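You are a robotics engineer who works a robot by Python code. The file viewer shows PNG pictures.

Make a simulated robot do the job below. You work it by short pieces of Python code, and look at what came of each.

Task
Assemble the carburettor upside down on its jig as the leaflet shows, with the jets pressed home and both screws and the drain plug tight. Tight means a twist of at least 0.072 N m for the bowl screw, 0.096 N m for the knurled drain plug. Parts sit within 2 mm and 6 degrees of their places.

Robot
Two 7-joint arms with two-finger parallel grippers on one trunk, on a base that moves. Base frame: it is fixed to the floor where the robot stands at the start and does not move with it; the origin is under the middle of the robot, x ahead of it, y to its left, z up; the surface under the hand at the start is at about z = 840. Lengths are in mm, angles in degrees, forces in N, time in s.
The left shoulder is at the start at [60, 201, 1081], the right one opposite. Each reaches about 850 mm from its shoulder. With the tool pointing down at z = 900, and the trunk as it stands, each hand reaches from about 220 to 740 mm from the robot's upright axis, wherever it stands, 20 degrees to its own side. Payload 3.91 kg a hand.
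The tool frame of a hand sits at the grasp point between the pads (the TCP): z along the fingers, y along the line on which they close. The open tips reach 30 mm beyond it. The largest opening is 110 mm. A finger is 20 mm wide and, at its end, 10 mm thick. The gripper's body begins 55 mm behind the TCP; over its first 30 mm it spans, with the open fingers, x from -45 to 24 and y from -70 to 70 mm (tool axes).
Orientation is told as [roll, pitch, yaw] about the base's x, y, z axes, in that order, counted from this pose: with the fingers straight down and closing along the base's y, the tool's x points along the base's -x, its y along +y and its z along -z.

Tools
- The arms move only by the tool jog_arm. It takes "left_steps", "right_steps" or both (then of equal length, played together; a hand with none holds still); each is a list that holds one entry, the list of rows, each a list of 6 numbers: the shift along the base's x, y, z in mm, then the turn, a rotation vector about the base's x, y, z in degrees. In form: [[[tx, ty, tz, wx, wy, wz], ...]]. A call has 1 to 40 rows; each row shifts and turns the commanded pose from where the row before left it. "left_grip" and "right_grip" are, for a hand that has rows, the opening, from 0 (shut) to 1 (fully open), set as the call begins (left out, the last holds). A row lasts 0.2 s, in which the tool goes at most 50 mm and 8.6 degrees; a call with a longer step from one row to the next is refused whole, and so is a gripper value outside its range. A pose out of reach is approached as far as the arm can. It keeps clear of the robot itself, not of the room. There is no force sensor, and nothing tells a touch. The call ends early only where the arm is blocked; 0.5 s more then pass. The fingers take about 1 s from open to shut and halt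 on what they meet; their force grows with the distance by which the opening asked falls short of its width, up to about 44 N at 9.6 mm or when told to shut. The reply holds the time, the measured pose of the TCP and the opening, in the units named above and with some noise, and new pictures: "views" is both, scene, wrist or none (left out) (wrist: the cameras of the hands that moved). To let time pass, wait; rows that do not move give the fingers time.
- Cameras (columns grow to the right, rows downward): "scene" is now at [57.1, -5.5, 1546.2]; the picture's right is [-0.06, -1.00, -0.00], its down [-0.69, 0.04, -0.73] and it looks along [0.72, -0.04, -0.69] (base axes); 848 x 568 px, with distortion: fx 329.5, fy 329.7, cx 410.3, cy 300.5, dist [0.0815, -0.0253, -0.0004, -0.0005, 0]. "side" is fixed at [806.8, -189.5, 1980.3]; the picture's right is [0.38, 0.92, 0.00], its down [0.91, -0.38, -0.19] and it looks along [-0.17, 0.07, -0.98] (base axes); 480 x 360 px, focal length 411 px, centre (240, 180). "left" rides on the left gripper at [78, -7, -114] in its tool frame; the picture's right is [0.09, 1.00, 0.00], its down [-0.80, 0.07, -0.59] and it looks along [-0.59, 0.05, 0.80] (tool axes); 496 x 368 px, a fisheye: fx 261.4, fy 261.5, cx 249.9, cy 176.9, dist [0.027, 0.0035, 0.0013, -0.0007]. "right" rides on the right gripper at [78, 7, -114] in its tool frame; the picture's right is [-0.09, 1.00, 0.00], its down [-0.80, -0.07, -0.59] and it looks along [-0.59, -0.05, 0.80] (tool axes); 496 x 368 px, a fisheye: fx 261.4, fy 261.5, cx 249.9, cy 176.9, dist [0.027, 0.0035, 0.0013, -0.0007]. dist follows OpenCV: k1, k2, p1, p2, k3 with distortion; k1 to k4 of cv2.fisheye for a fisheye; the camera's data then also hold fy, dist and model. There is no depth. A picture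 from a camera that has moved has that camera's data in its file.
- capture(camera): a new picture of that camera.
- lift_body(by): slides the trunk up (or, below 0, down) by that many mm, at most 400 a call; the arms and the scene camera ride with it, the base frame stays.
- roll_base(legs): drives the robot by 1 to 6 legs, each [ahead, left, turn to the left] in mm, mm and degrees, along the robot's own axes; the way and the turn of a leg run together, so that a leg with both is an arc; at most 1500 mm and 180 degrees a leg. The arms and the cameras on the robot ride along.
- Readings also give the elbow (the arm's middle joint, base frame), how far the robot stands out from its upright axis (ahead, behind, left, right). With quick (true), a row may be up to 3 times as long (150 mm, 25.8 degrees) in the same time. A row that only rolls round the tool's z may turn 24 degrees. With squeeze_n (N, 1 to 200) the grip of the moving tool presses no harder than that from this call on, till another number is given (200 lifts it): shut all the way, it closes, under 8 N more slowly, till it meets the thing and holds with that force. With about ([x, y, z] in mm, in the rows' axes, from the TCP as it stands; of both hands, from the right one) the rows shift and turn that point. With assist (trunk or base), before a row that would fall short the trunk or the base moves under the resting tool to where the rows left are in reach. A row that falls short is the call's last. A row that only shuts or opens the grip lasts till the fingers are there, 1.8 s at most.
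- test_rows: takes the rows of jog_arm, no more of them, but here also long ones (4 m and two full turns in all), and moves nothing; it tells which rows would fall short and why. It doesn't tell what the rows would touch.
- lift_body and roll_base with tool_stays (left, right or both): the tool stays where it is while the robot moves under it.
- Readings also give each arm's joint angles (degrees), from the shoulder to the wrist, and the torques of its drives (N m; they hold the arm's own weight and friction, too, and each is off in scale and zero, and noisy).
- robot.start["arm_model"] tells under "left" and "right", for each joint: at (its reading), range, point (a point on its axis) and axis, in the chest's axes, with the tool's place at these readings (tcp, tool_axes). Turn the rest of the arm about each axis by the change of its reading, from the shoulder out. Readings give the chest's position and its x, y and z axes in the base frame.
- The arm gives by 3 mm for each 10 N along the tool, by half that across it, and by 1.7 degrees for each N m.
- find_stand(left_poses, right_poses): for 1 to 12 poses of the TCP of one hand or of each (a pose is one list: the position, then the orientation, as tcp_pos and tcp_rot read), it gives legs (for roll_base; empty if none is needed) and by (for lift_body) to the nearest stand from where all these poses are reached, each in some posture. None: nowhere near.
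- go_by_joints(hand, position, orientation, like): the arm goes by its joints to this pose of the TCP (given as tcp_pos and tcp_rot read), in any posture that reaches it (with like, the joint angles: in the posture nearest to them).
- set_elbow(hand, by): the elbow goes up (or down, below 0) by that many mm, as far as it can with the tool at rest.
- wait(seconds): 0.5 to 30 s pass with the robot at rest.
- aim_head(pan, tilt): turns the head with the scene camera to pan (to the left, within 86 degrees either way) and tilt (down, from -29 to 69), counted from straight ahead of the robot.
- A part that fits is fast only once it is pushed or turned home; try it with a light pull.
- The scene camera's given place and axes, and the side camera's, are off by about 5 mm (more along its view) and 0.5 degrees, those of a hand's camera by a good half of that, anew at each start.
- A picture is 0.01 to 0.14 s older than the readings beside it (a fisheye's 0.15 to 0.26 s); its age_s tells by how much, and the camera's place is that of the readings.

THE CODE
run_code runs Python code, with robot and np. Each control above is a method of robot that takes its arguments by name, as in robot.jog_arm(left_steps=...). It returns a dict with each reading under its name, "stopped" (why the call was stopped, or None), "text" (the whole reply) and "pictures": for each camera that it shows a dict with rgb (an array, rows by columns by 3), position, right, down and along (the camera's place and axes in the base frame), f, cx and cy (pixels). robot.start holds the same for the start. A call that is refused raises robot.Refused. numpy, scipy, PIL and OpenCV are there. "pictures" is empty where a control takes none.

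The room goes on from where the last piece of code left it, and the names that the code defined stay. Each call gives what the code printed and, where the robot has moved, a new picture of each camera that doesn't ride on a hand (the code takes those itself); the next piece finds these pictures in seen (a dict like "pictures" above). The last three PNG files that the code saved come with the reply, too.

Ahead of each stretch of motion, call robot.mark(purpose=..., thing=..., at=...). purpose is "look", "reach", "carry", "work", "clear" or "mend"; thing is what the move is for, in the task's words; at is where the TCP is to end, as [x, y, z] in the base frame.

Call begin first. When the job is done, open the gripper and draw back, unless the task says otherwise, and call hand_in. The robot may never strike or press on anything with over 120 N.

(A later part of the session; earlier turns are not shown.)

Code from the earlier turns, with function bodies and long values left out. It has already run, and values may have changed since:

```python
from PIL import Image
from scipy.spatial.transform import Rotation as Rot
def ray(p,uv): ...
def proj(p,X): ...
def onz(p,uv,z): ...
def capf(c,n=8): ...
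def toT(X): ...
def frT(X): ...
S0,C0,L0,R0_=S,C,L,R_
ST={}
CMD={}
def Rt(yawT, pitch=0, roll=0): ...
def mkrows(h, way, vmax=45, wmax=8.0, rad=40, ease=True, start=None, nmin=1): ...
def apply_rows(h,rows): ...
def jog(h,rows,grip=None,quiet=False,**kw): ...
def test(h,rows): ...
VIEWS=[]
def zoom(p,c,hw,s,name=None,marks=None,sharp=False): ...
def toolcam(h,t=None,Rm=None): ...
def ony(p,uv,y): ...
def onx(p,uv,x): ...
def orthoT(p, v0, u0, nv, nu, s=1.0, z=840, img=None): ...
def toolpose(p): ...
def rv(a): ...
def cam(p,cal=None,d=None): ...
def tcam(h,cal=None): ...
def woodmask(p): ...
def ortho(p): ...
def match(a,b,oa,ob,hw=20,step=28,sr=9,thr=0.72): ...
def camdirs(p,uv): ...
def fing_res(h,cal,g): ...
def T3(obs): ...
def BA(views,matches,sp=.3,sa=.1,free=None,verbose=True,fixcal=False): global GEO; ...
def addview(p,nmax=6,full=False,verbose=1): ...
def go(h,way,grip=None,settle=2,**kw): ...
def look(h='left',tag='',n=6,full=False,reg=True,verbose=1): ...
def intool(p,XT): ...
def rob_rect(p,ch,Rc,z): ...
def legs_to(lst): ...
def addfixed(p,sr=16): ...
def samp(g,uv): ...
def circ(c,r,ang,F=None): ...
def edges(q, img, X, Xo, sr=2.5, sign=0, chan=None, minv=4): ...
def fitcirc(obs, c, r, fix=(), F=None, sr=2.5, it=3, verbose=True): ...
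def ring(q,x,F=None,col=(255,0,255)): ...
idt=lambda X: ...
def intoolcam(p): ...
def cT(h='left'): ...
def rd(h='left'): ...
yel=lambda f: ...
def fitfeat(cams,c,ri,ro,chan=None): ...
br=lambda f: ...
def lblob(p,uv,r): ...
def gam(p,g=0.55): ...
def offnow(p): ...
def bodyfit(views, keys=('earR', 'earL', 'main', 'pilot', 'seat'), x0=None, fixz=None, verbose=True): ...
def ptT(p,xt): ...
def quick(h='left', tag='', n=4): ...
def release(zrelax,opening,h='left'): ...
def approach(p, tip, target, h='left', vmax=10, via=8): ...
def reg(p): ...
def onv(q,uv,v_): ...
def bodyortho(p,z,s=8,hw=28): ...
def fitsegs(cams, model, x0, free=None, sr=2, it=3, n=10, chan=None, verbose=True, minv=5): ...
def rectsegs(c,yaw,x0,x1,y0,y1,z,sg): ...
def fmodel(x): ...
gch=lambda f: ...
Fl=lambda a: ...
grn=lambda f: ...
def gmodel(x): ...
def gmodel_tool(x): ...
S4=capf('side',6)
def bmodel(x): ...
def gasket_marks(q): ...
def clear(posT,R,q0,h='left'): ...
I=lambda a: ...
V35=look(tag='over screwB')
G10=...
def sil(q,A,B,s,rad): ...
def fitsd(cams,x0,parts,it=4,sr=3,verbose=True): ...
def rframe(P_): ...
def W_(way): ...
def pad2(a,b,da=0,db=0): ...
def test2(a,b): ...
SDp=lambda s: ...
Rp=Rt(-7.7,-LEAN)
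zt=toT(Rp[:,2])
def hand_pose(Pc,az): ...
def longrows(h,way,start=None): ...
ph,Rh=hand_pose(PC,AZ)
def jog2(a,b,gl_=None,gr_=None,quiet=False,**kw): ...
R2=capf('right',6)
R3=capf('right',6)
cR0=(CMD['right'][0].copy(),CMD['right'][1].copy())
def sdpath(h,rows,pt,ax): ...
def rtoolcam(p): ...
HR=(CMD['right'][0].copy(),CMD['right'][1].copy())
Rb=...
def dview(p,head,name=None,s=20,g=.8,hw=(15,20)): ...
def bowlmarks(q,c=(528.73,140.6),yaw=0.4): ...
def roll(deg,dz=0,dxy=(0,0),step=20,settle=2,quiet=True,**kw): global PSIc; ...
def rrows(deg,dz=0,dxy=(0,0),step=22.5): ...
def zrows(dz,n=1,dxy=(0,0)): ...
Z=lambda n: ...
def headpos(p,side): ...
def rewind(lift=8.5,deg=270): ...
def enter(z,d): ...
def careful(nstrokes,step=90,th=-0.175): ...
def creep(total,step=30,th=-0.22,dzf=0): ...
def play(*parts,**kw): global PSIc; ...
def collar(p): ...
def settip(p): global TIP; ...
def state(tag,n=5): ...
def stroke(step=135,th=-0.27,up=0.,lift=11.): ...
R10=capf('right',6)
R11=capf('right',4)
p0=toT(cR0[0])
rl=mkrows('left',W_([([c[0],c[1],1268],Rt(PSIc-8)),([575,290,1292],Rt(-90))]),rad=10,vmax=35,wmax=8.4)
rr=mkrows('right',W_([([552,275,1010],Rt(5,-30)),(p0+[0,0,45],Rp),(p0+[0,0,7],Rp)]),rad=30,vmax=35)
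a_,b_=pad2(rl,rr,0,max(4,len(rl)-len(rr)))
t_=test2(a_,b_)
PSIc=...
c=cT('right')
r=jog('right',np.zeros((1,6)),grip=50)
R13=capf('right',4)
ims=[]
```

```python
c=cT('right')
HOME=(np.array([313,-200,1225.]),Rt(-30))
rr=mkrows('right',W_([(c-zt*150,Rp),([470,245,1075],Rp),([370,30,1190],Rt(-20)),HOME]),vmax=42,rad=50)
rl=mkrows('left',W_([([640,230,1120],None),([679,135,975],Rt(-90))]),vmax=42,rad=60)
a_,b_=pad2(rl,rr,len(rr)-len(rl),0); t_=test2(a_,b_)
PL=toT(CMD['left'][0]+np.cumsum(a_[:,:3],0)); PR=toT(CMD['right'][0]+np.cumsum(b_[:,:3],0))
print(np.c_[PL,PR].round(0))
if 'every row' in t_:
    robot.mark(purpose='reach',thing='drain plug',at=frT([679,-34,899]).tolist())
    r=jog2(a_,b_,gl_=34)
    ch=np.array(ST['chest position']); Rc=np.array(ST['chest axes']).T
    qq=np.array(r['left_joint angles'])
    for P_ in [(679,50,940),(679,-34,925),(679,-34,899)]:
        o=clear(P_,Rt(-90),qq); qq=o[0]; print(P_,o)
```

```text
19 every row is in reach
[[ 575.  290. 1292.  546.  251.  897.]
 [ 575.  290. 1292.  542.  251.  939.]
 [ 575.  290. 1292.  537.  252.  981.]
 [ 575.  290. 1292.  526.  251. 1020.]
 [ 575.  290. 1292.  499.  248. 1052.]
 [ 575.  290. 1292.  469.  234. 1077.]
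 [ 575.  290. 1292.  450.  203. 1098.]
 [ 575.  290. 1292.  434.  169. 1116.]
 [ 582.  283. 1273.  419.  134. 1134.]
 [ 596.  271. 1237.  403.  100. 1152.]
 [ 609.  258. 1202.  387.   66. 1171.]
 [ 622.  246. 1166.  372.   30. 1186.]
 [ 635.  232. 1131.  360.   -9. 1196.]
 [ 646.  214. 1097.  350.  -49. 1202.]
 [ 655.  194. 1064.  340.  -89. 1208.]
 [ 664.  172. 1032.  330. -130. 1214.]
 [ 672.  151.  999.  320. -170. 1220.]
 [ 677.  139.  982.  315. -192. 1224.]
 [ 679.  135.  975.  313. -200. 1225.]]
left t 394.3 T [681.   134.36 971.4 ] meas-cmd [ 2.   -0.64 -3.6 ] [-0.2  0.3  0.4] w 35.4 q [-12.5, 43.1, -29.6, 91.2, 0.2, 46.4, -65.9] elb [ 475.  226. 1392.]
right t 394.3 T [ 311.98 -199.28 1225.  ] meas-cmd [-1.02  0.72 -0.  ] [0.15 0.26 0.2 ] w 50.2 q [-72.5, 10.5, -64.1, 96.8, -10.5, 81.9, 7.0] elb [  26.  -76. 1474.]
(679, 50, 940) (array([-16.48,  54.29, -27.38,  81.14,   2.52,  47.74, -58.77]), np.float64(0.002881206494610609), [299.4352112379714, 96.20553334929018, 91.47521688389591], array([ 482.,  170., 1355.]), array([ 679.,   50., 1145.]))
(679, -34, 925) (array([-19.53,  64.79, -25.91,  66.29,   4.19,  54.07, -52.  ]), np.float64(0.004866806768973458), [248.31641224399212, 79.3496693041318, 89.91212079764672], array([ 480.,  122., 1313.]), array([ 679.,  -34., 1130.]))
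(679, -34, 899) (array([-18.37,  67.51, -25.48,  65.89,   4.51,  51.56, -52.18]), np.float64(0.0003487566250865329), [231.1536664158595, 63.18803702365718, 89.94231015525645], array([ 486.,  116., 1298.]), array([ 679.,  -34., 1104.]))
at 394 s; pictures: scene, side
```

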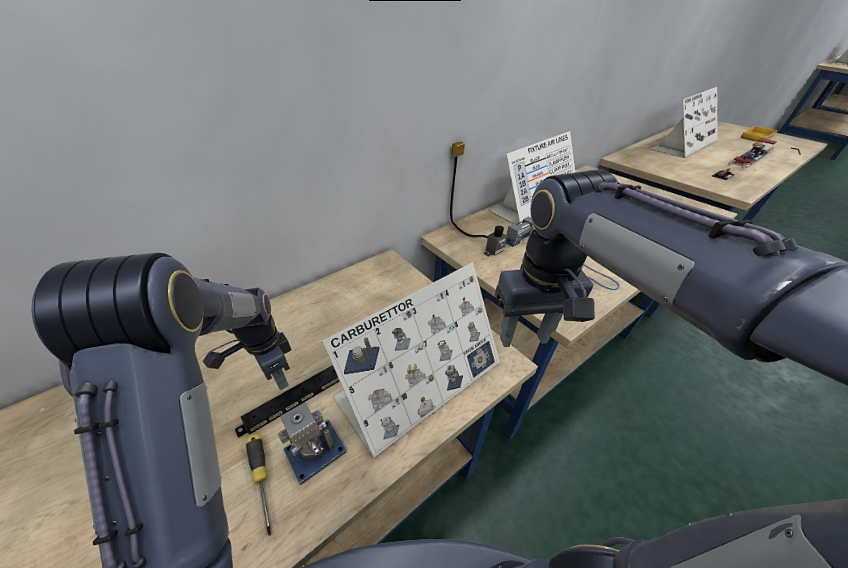

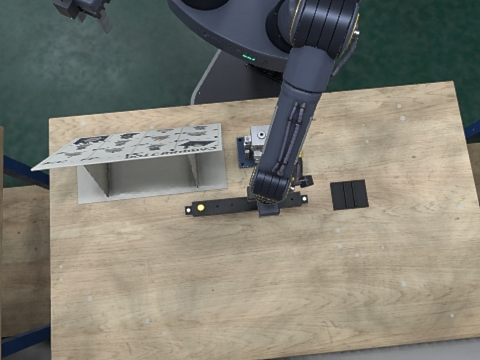

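```python
q=cam(S0)
zoom(S4,(200,170),(35,30),14,'a.png')
b0=toT(onz(q,(197.6,187.2),841)); print(b0)
def onu(q,uv,u_):
    d=toT(ray(q,uv)[0]); P_=toT(q['position']); return P_+d*(u_-P_[1])/d[1]
for uv in [(193.2,170),(189,153.5)]: print(onu(q,uv,b0[1]))
q=cam(V35); 
line=lambda z1,v1:(proj(q,frT(np.linspace(b0,[v1,b0[1],z1],20))),(255,0,255))
zoom(gam(V35,.7),(120,190),(120,90),5,'b.png',marks=[line(1000,530),line(1107,594)])
```

```text
[617.33 -39.96 841.  ]
[587.8  -39.96 933.87]
[ 563.19  -39.96 1010.36]
at 394 s; pictures: a.png, b.png
```

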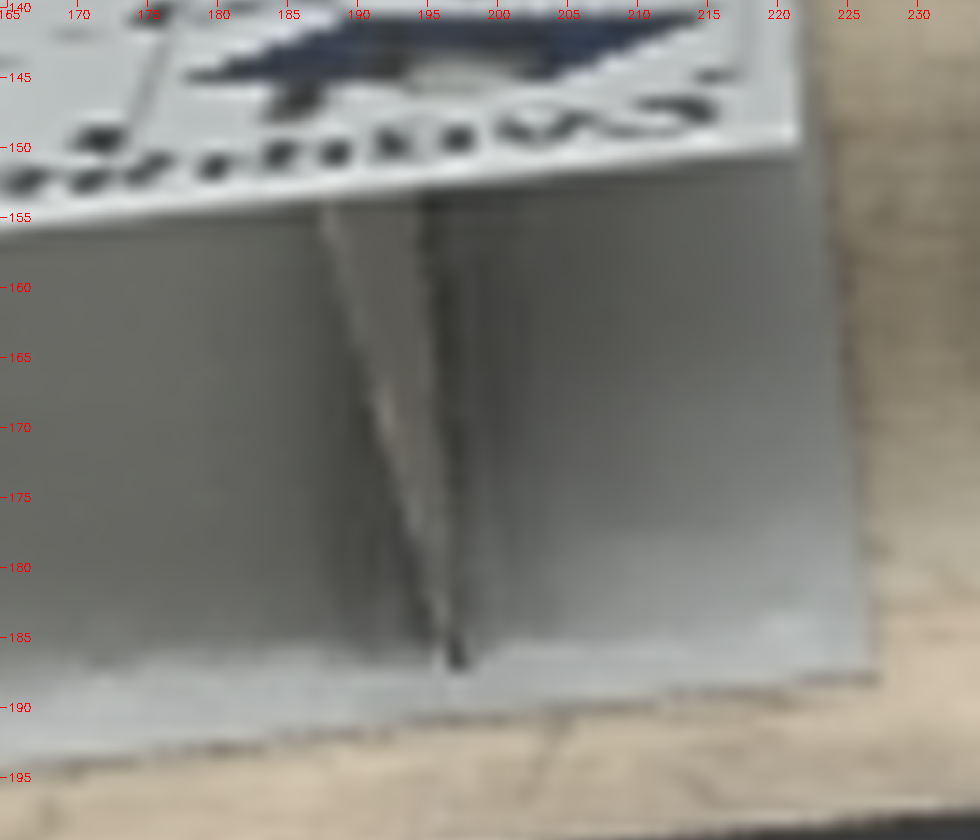

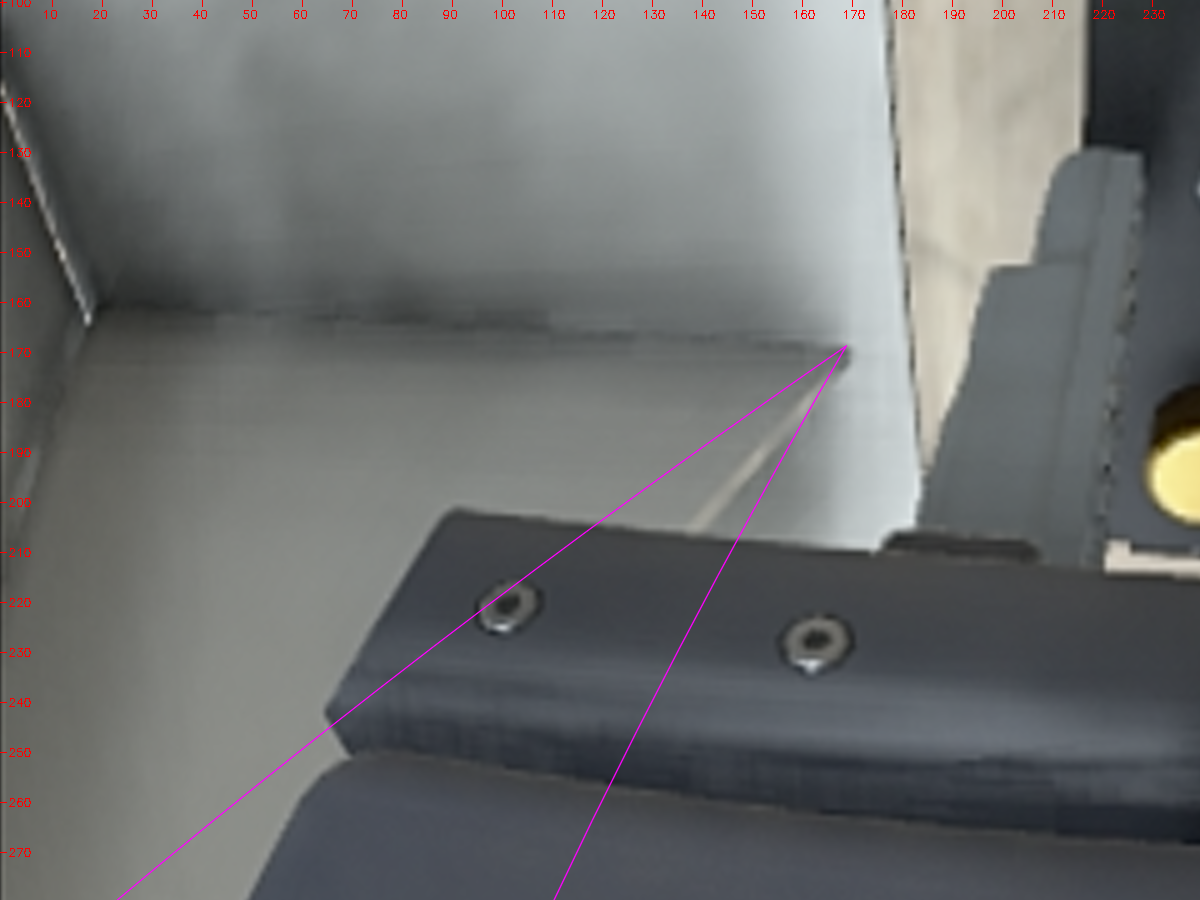

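```python
r=go('left',[([678.3,-34,945],None),([678.3,-34,919],Rt(-90))],rad=25,vmax=35,settle=3,grip=30)
print(clear([679,-34,899],Rt(-90),np.array(r['left_joint angles'])))
V41=look(tag='over plug',n=4); offnow(V41); q=cam(V41)
pl=fitcirc([(q,np.arange(170,371,10),-1),(cam(V35),np.arange(170,371,10),-1),(cam(VIEWS[54]),np.arange(-130,31,10),-1)],[679.2,-34.1,874.2],8.8,sr=2)
zoom(gam(V41,.8),(244,145),(45,45),10,'a.png',marks=[ring(q,pl)])
print(intool(V41,pl[:3]))
```

```text
left t 396.6 T [677.12 -36.01 913.8 ] meas-cmd [-1.18 -2.01 -5.2 ] [-0.2  0.2  0.4] w 29.9 q [-19.3, 65.6, -25.9, 66.7, 4.6, 52.9, -51.8] elb [ 478.  120. 1310.]
(array([-18.42,  67.54, -25.59,  65.89,   4.65,  51.57, -52.26]), np.float64(0.00022785042980338983), [231.14945842473583, 63.14810188723018, 89.94210690191916], array([ 486.,  116., 1298.]), array([ 679.,  -34., 1104.]))
matches [38, 20, 16, 18, 18, 22, 41]
  view over plug dT [ 0.72  1.3  -0.04] [0.07 0.01 0.15] sd [0.06 0.1  0.14 0.03 0.03 0.02]
median res 0.72
tool T [678.33 -34.62 914.78] (read [677.61 -35.92 914.82] ) off [ 0.03 -0.62 -4.22] rot off [-0.05  0.28  0.33]
circle [678.8  -34.09 876.01   7.38] n [21, 21, 15] medres 0.21
[ 0.56  0.66 38.77]
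at 397 s; pictures: scene, side, a.png
```

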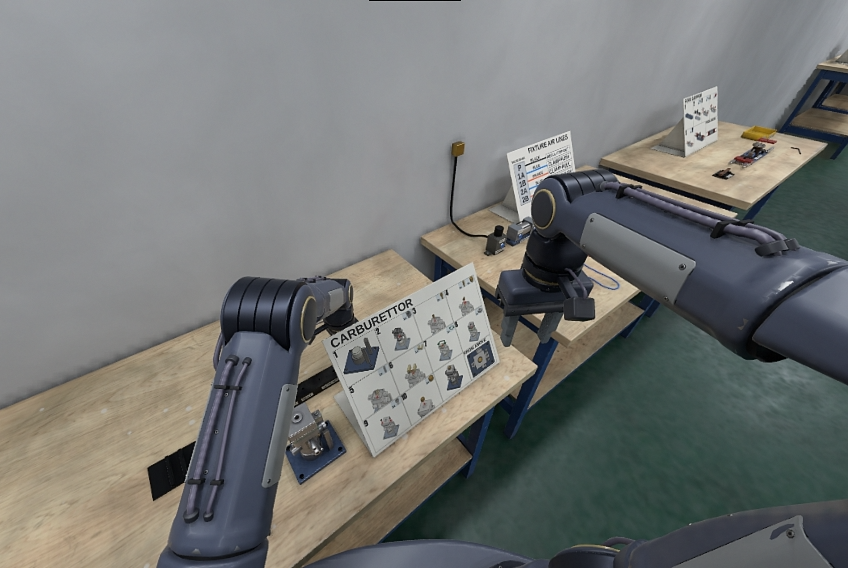

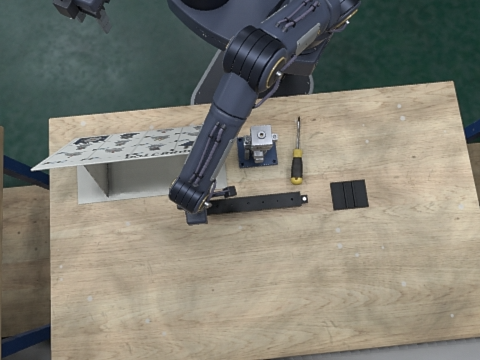

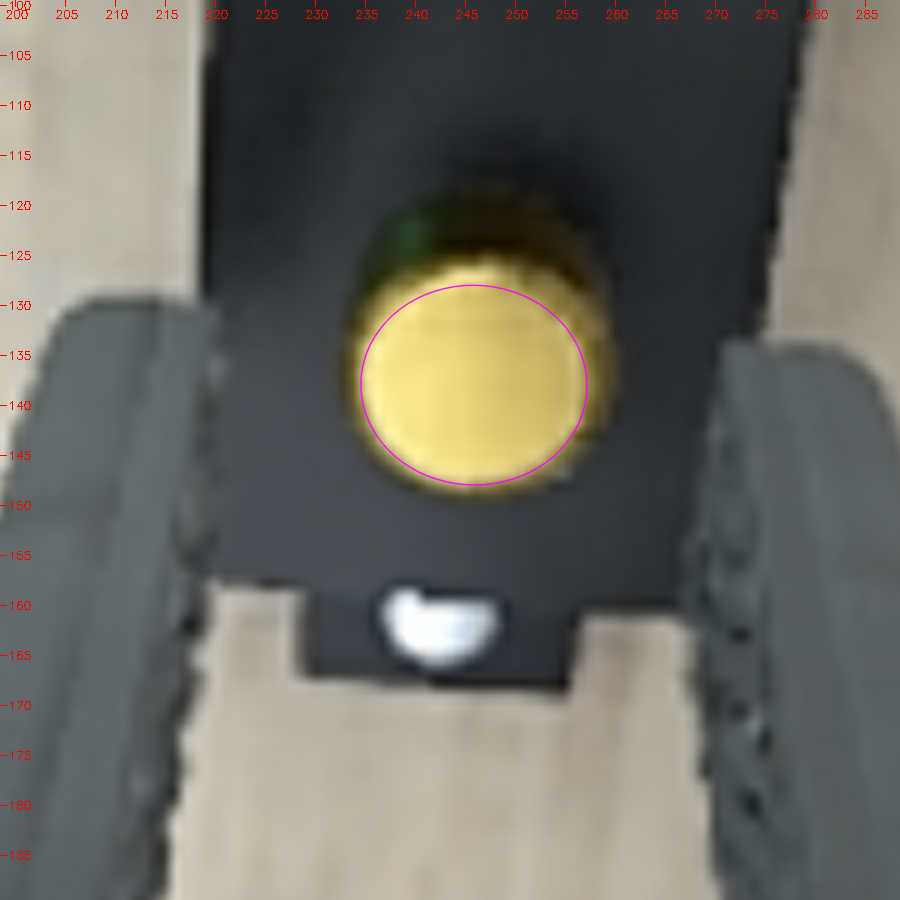

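```python
c=cT()
r=go('left',[(c+[0.6,0.9,-15],None)],vmax=8,ease=False,settle=2)
Q=quick(n=3); PLc=np.array([679.0,-34.1,875.8]); e_=intool(Q,PLc); print(e_)
ims=[zoom(gam(Q,.8),(244,145),(35,35),9)]
if abs(e_[1])<1.0 and abs(e_[0]+.5)<1.0 and 23<e_[2]<25.2:
    r=jog('left',np.zeros((1,6)),grip=0,squeeze_n=22)
    G12=quick(tag='plug gripped',n=4); ims.append(zoom(gam(G12,.8),(244,145),(35,35),9)); print(intool(G12,PLc))
Image.fromarray(np.hstack(ims)).save('a.png')
```

```text
left t 397.5 T [678.06 -34.99 901.1 ] meas-cmd [-0.84 -1.89 -2.9 ] [-0.2  0.2  0.4] w 29.9 q [-18.5, 67.1, -25.5, 66.4, 4.7, 51.5, -52.0] elb [ 487.  117. 1302.]
  tool T [678.99 -33.41 900.11] off [ 0.09 -0.31 -3.89] rot off [-0.02  0.31  0.28] n 100 torq [-7.16, -17.53, -0.1, -4.82, 0.04, -0.04, -0.08]
[-0.68  0.14 24.31]
left t 399.0 T [678.19 -34.74 901.2 ] meas-cmd [-0.71 -1.64 -2.8 ] [-0.2  0.2  0.4] w 17.0 q [-18.4, 67.0, -25.5, 66.4, 4.6, 51.4, -52.0] elb [ 487.  117. 1302.]
  tool T [679.   -33.36 899.98] off [ 0.1  -0.26 -4.02] rot off [-0.2   0.08  0.29] n 101 torq [-6.02, -16.02, -0.06, -4.5, -0.05, -0.1, -0.14]
[-0.66  0.03 24.18]
at 399 s; pictures: scene, side, a.png
```

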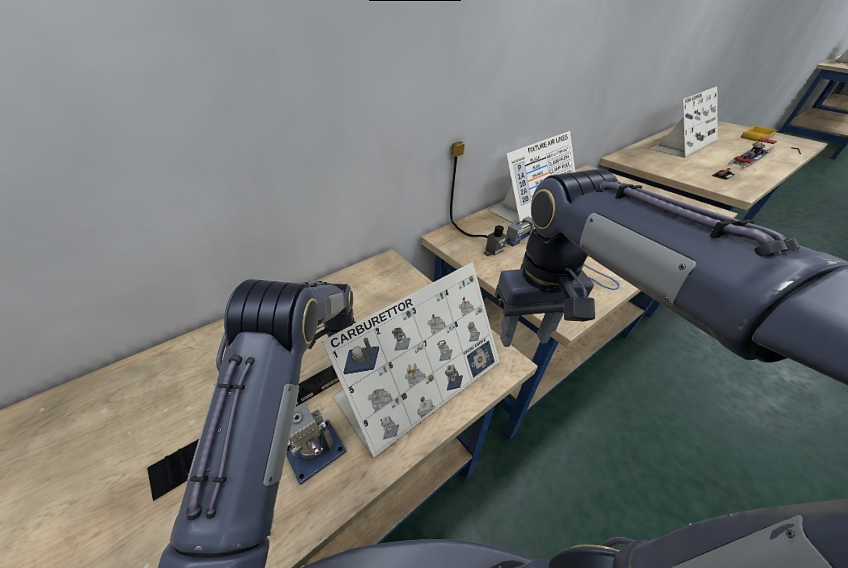

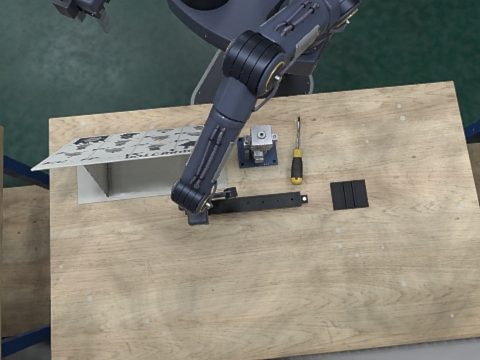

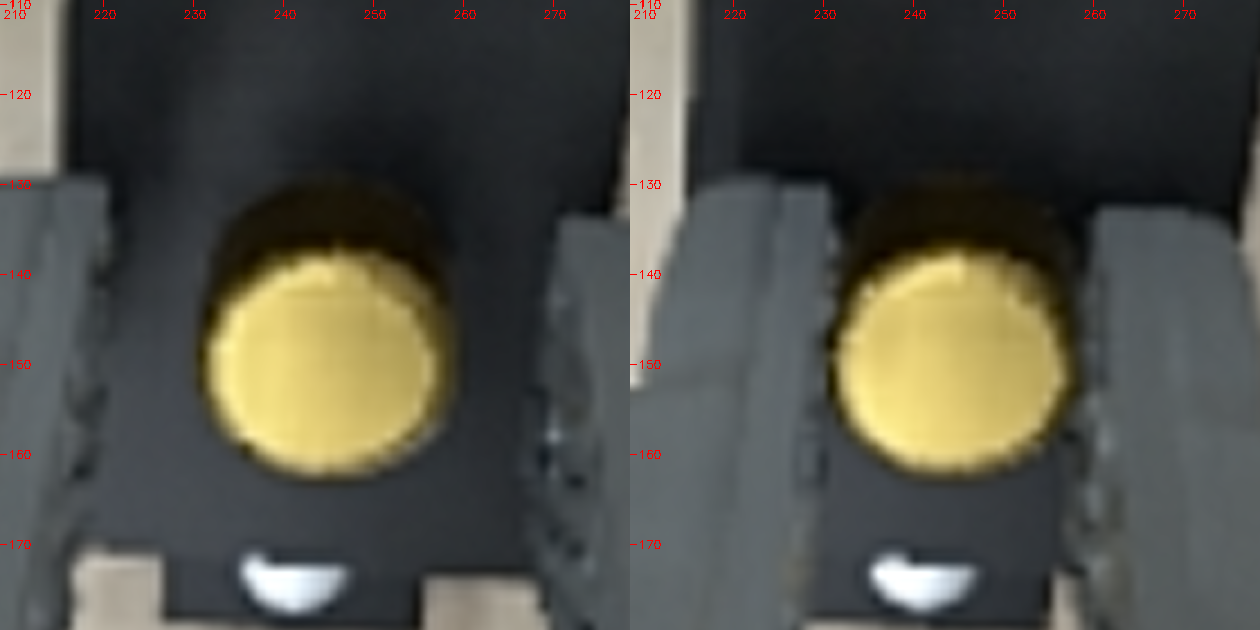

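```python
robot.mark(purpose='carry',thing='drain plug',at=frT([528.3,140.6,1040]).tolist())
c=cT()
r=go('left',[([c[0],c[1],922],None)],vmax=10,ease=False,settle=0,quiet=True)
rows=mkrows('left',W_([([c[0],c[1],945],None),([678.8,135,975],Rt(-90)),([615,150,1085],None),([528.6,141.5,1085],None),([528.6,141.5,1064],Rt(-25))]),rad=25,wmax=8.4)
rows=np.vstack([rows,rrows(-130,step=22),Z(3)]); test('left',rows)
r=jog('left',rows); PSIc=105.
V42=look(tag='plug to boss',n=5); offnow(V42); q=cam(V42); qt=intoolcam(V42)
mk_=[ring(q,[528.3,140.4,1001.3,4.7],col=(0,255,0)),ring(qt,[-.66,0,24.2,7.4],F=I),ring(qt,[-.66,0,34.7,9],F=I),ring(qt,[-.66,0,44,4],F=I,col=(0,255,255))]
Image.fromarray(np.hstack([zoom(gam(V42,.8),(245,135),(28,38),13),zoom(gam(V42,.8),(245,135),(28,38),13,marks=mk_)])).save('a.png')
zoom(V42,(245,110),(90,80),6,'b.png')
```

```text
23 rows: every row is in reach
left t 404.5 T [ 529.3   140.11 1060.2 ] meas-cmd [ 0.7  -1.39 -3.8 ] [ 0.05 -0.19  0.4 ] w 17.0 q [-67.9, 49.7, -86.4, 117.1, 36.4, 57.7, 104.9] elb [ 268.  142. 1429.]
matches [47, 39, 61, 30, 28, 85]
  view plug to boss dT [ 0.3  -1.81  1.09] [ 0.06 -0.03  0.16] sd [0.09 0.1  0.08 0.02 0.02 0.01]
median res 0.84
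tool T [ 529.25  138.67 1060.88] (read [ 528.95  140.47 1059.79] ) off [ 0.65 -2.83 -3.12] rot off [ 0.03 -0.18  0.33]
at 405 s; pictures: scene, side, a.png, b.png
```

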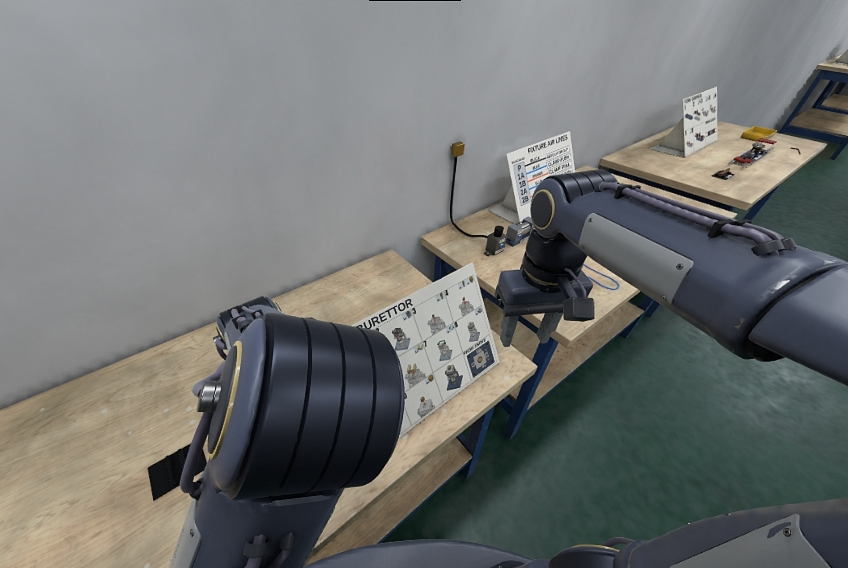

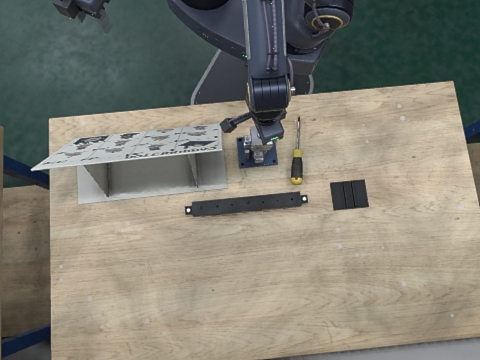

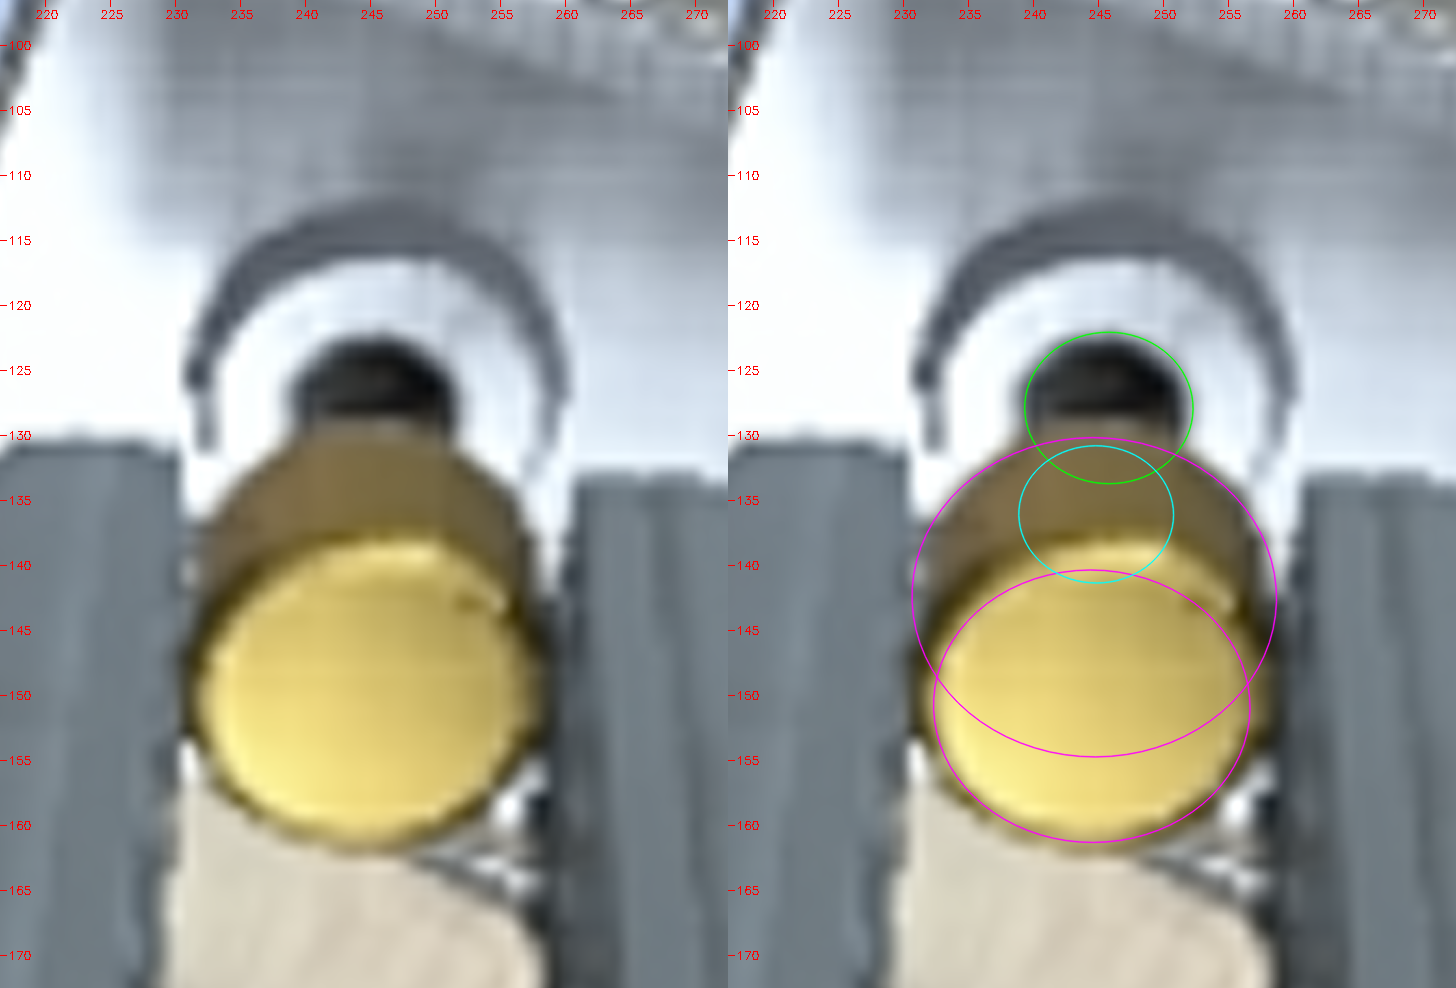

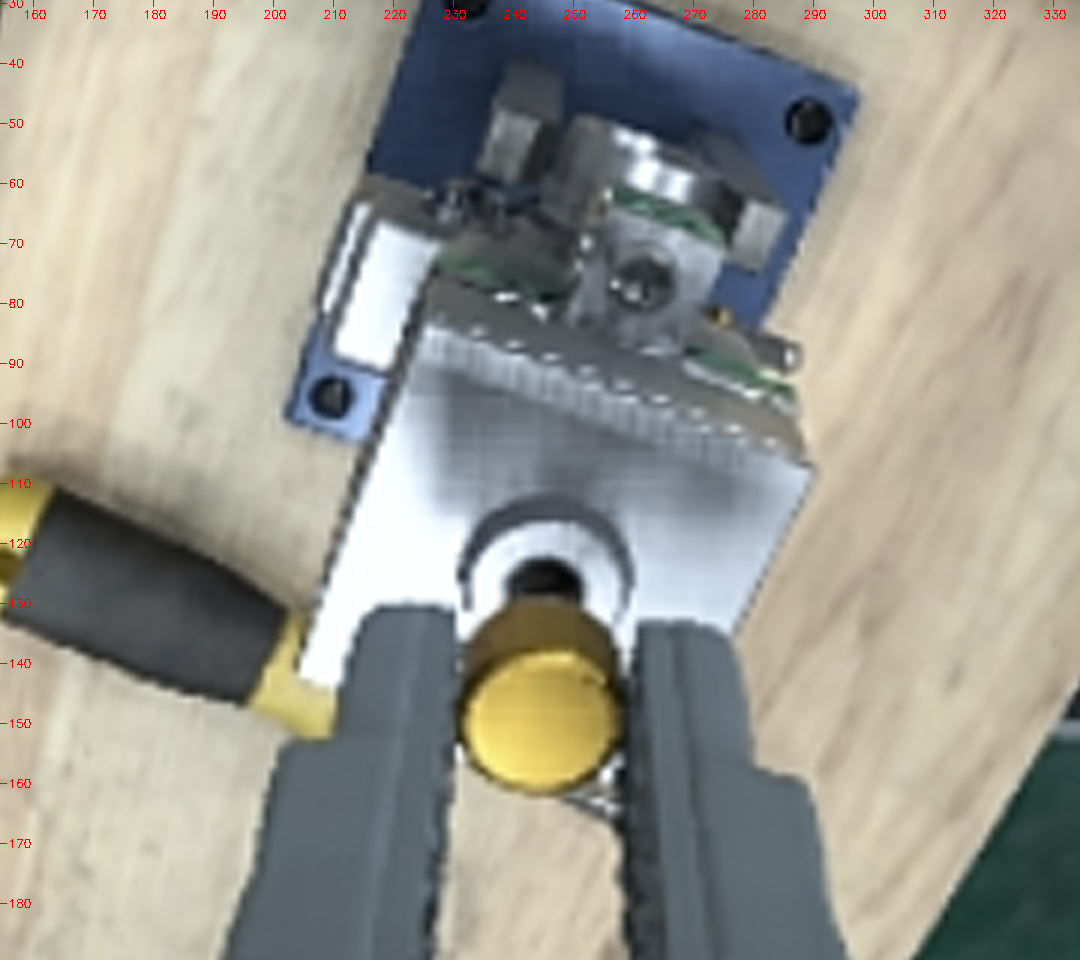

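```python
hB=fitcirc([(q,np.arange(195,376,8),1)],[528.4,140.4,1001.3],4.6,fix='z',sr=2)
oB=fitcirc([(q,np.arange(200,371,8),-1)],[528.4,140.4,1001.0],9.2,fix='z',sr=2)
print(intool(V42,hB[:3]),intool(V42,oB[:3]))
zoom(gam(V42,.8),(245,128),(20,18),20,'b.png',marks=[ring(q,hB,col=(0,255,0)),ring(q,oB)])
PT_=np.array([-0.5,-0.1,44.])
d=hB[:2]-ptT(V42,[PT_[0],PT_[1],59])[:2]; print(d)
c=cT()
r=go('left',[(c+[d[0],d[1],-11],None)],vmax=6,ease=False,settle=3)
Q=quick(n=4); q=cam(Q); qt=intoolcam(Q); print(intool(Q,hB[:3]))
mk_=[ring(q,hB,col=(0,255,0)),ring(q,oB,col=(0,255,0)),ring(qt,[-.66,0,24.2,7.4],F=I),ring(qt,[-.66,0,34.7,9],F=I),ring(qt,[-.66,0,44,4],F=I,col=(0,255,255))]
Image.fromarray(np.hstack([zoom(gam(Q,.8),(245,138),(24,30),15),zoom(gam(Q,.8),(245,138),(24,30),15,marks=mk_)])).save('a.png')
```

```text
circle [ 528.62  140.74 1001.3     4.8 ] n [23] medres 0.10
circle [ 528.39  140.65 1001.      9.12] n [22] medres 0.10
[-2.19  0.25 59.58] [-2.16  0.5  59.88]
[-0.78  1.53]
left t 405.6 T [ 527.75  141.42 1049.8 ] meas-cmd [-0.07 -1.62 -3.2 ] [ 0.03 -0.1   0.2 ] w 17.0 q [-66.8, 50.0, -84.8, 118.3, 37.5, 55.8, 104.0] elb [ 267.  136. 1429.]
  tool T [ 528.1   140.46 1049.62] off [ 0.28 -2.58 -3.38] rot off [ 0.04 -0.14  0.16] n 165 torq [-3.69, -6.65, -2.7, -4.56, 0.06, 0.06, -0.07]
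[-0.13 -0.45 48.32]
at 406 s; pictures: scene, side, b.png, a.png
```

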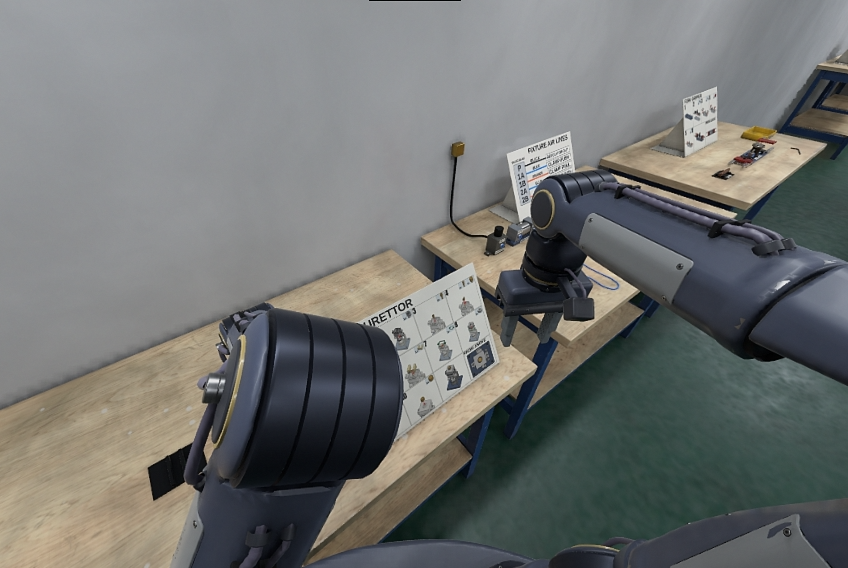

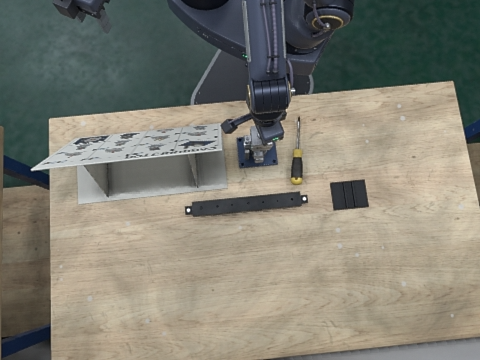

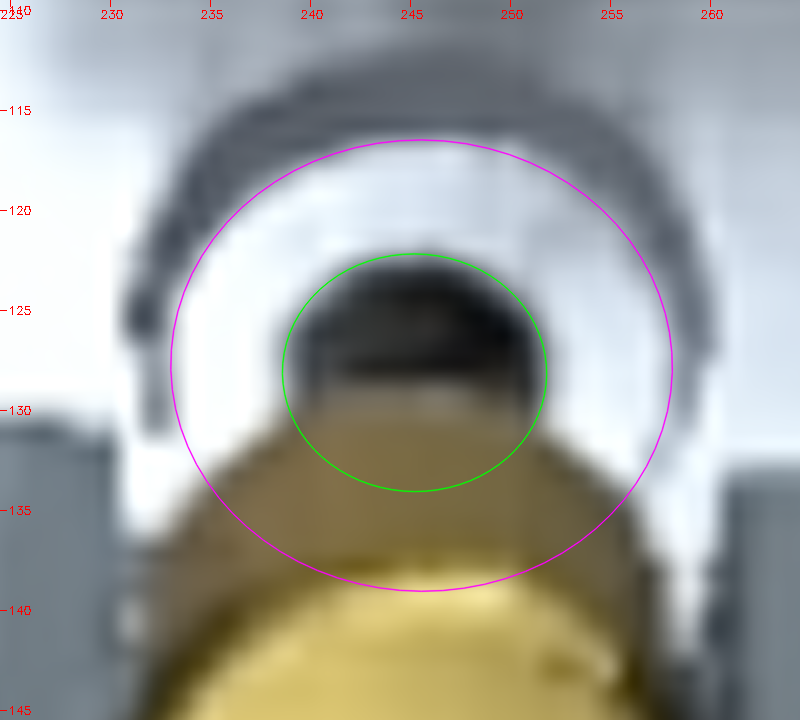

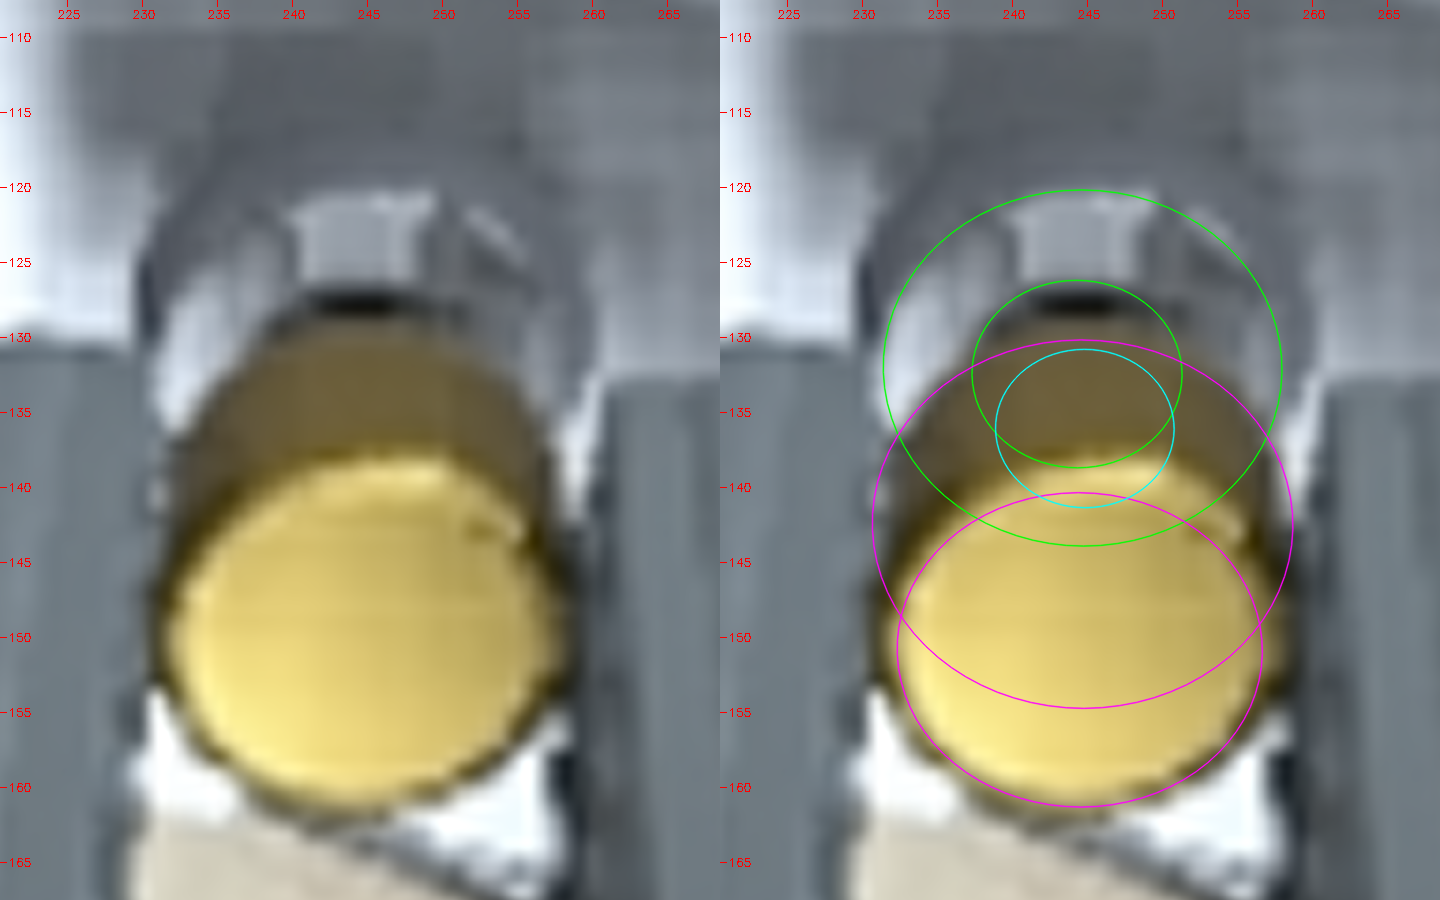

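```python
def pstate(tag,n=3):
    import io,contextlib
    with contextlib.redirect_stdout(io.StringIO()): Q=quick(n=n)
    t,Rw=cam(Q)['T']; qt=intoolcam(Q)
    g=Q['f32']; yv=((g[...,0]+g[...,1])/2-g[...,2])>75; yv[:128]=False; yv[170:]=False; yv[:,:225]=False; yv[:,265:]=False
    ys,xs=np.nonzero(yv)
    print('   %s: tcp %s off %s rot %s plug px (%.1f,%.1f) n %d'%(tag,toT(t),toT(t-CMD['left'][0]),toT(np.degrees(Rot.from_matrix(Rw@CMD['left'][1].T).as_rotvec())),xs.mean(),ys.mean(),len(xs)))
    return Q,toT(t)
r=play(zrows(-1.5,1,(0.25,-0.3)),zrows(-5.5,2),Z(2))
Q,t_=pstate('down')
zoom(gam(Q,.8),(245,138),(24,30),15,'a.png')
```

```text
psi 105 q7 103.5 tq [-3.46, -6.83, -2.66, -4.15, 0.02, -0.07, -0.09] zread 1041.2 cmd [ 528.07  142.73 1046.  ] w 17.0 t 406.7
   down: tcp [ 528.67  140.09 1042.58] off [ 0.6  -2.65 -3.42] rot [ 0.06 -0.12  0.2 ] plug px (244.2,149.7) n 393
at 407 s; pictures: scene, side, a.png
```

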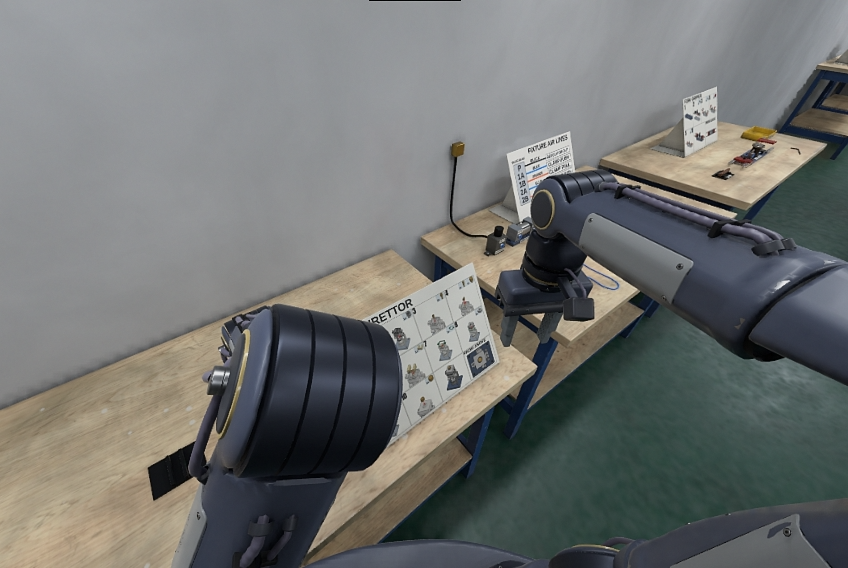

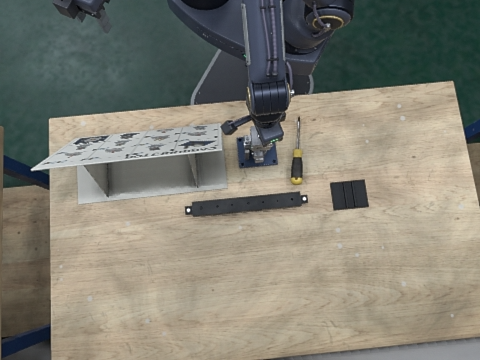

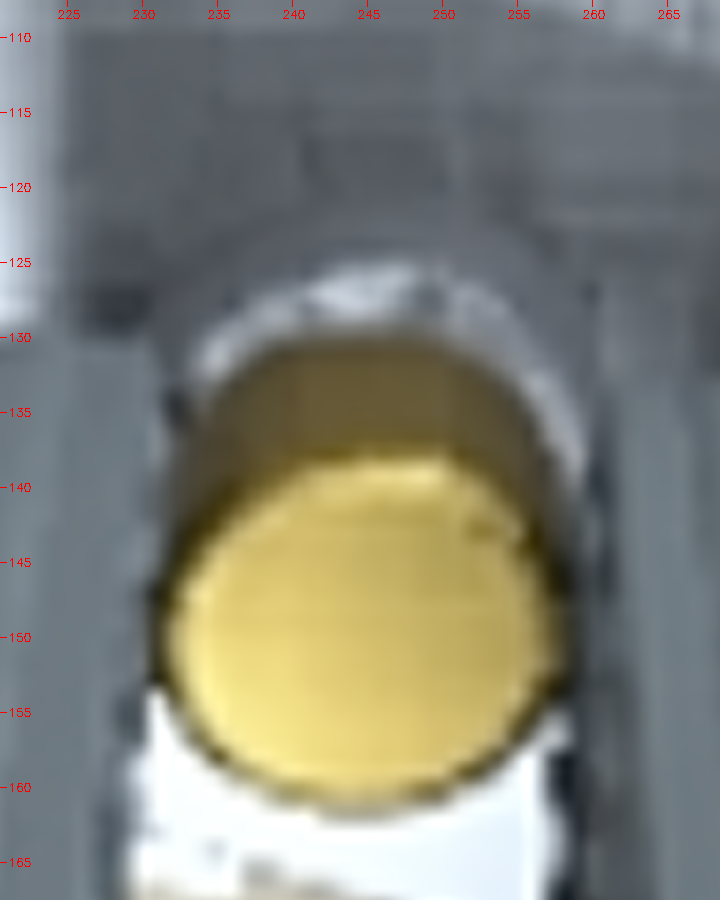

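```python
r=play(zrows(-3.5,2),Z(2))
Q,t_=pstate('down')
zoom(gam(Q,.8),(245,138),(24,30),15,'a.png')
```

```text
psi 105 q7 103.5 tq [-2.79, -5.74, -1.08, -2.62, 0.3, -0.17, -0.1] zread 1041.2 cmd [ 528.07  142.73 1042.5 ] w 17.0 t 407.6
   down: tcp [ 528.54  140.02 1042.54] off [ 0.47 -2.72  0.04] rot [ 0.06 -0.2   0.2 ] plug px (244.1,149.7) n 392
at 408 s; pictures: scene, side, a.png
```

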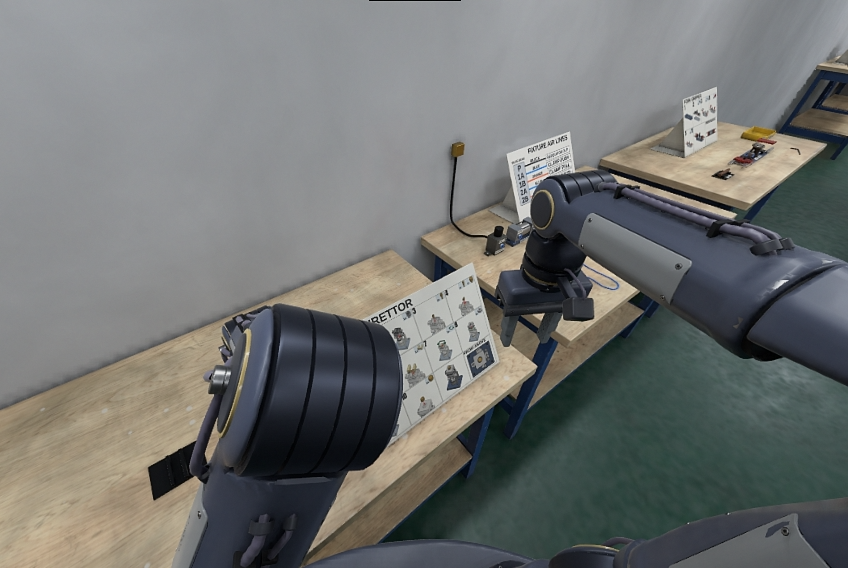

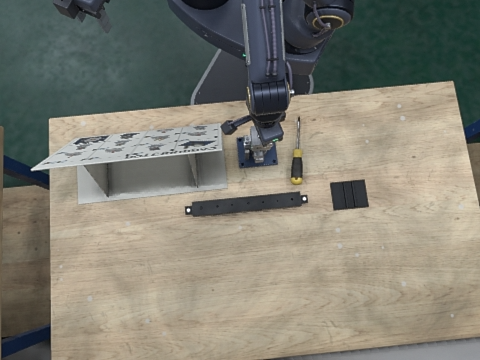

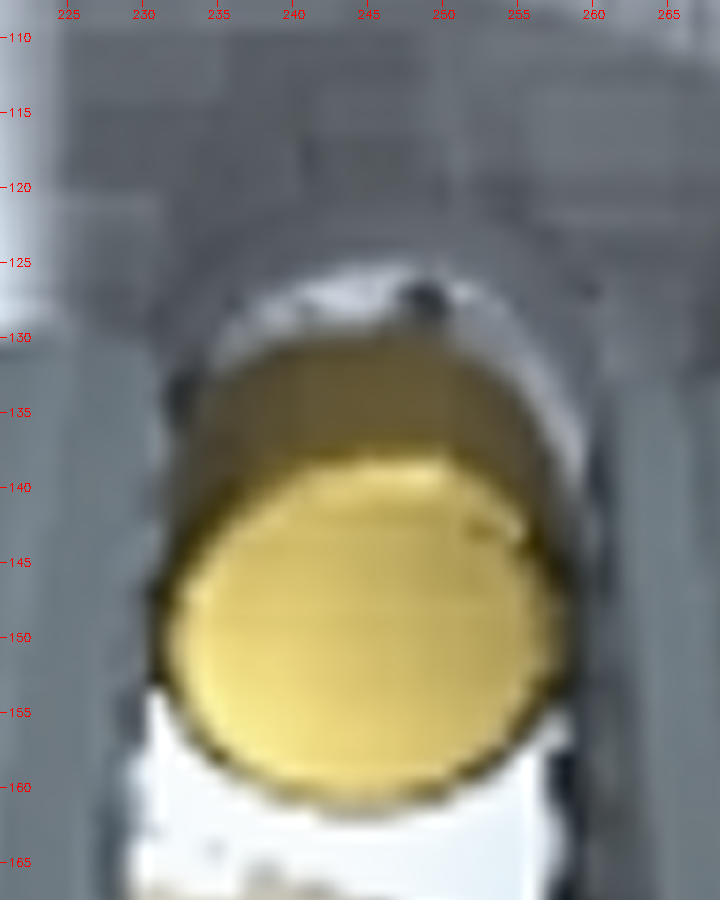

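```python
robot.mark(purpose='work',thing='drain plug',at=frT([528.5,140.4,1037]).tolist())
r=play(rrows(120,dz=0.3,step=20),Z(3))
Qa,ta=pstate('turn')
ims=[zoom(gam(Qa,.8),(245,138),(24,30),15)]
if r['left_joint torques'][6]>-0.22:
    r=play(rrows(135,dz=-0.3,step=20),Z(3))
    Qb,tb=pstate('turn'); ims.append(zoom(gam(Qb,.8),(245,138),(24,30),15))
Image.fromarray(np.hstack(ims)).save('a.png'); print(toT(r['left_elbow']),r['left_joint angles'])
```

```text
psi -15 q7 16.0 tq [-2.17, -3.63, -0.14, -2.88, -0.19, 0.0, -0.12] zread 1041.8 cmd [ 528.07  142.73 1042.8 ] w 17.0 t 409.5
code173:7: RuntimeWarning: Mean of empty slice.
  print('   %s: tcp %s off %s rot %s plug px (%.1f,%.1f) n %d'%(tag,toT(t),toT(t-CMD['left'][0]),toT(np.degrees(Rot.from_matrix(Rw@CMD['left'][1].T).as_rotvec())),xs.mean(),ys.mean(),len(xs)))
numpy/_core/_methods.py:144: RuntimeWarning: invalid value encountered in scalar divide
  ret = ret.dtype.type(ret / rcount)
   turn: tcp [ 528.11  141.56 1041.93] off [ 0.04 -1.17 -0.87] rot [-0.41 -0.28  0.47] plug px (nan,nan) n 0
psi -150 q7 -100.0 tq [-2.44, -4.9, 0.83, -3.59, -0.25, -0.21, -0.11] zread 1041.4 cmd [ 528.07  142.73 1042.5 ] w 17.0 t 411.6
   turn: tcp [ 529.9   141.51 1041.47] off [ 1.84 -1.22 -1.03] rot [-0.25  0.22  0.55] plug px (nan,nan) n 0
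[ 380.97  318.59 1459.5 ] [-26.3, 19.1, -23.2, 118.4, -16.8, 46.6, -100.0]
at 412 s; pictures: scene, side, a.png
```

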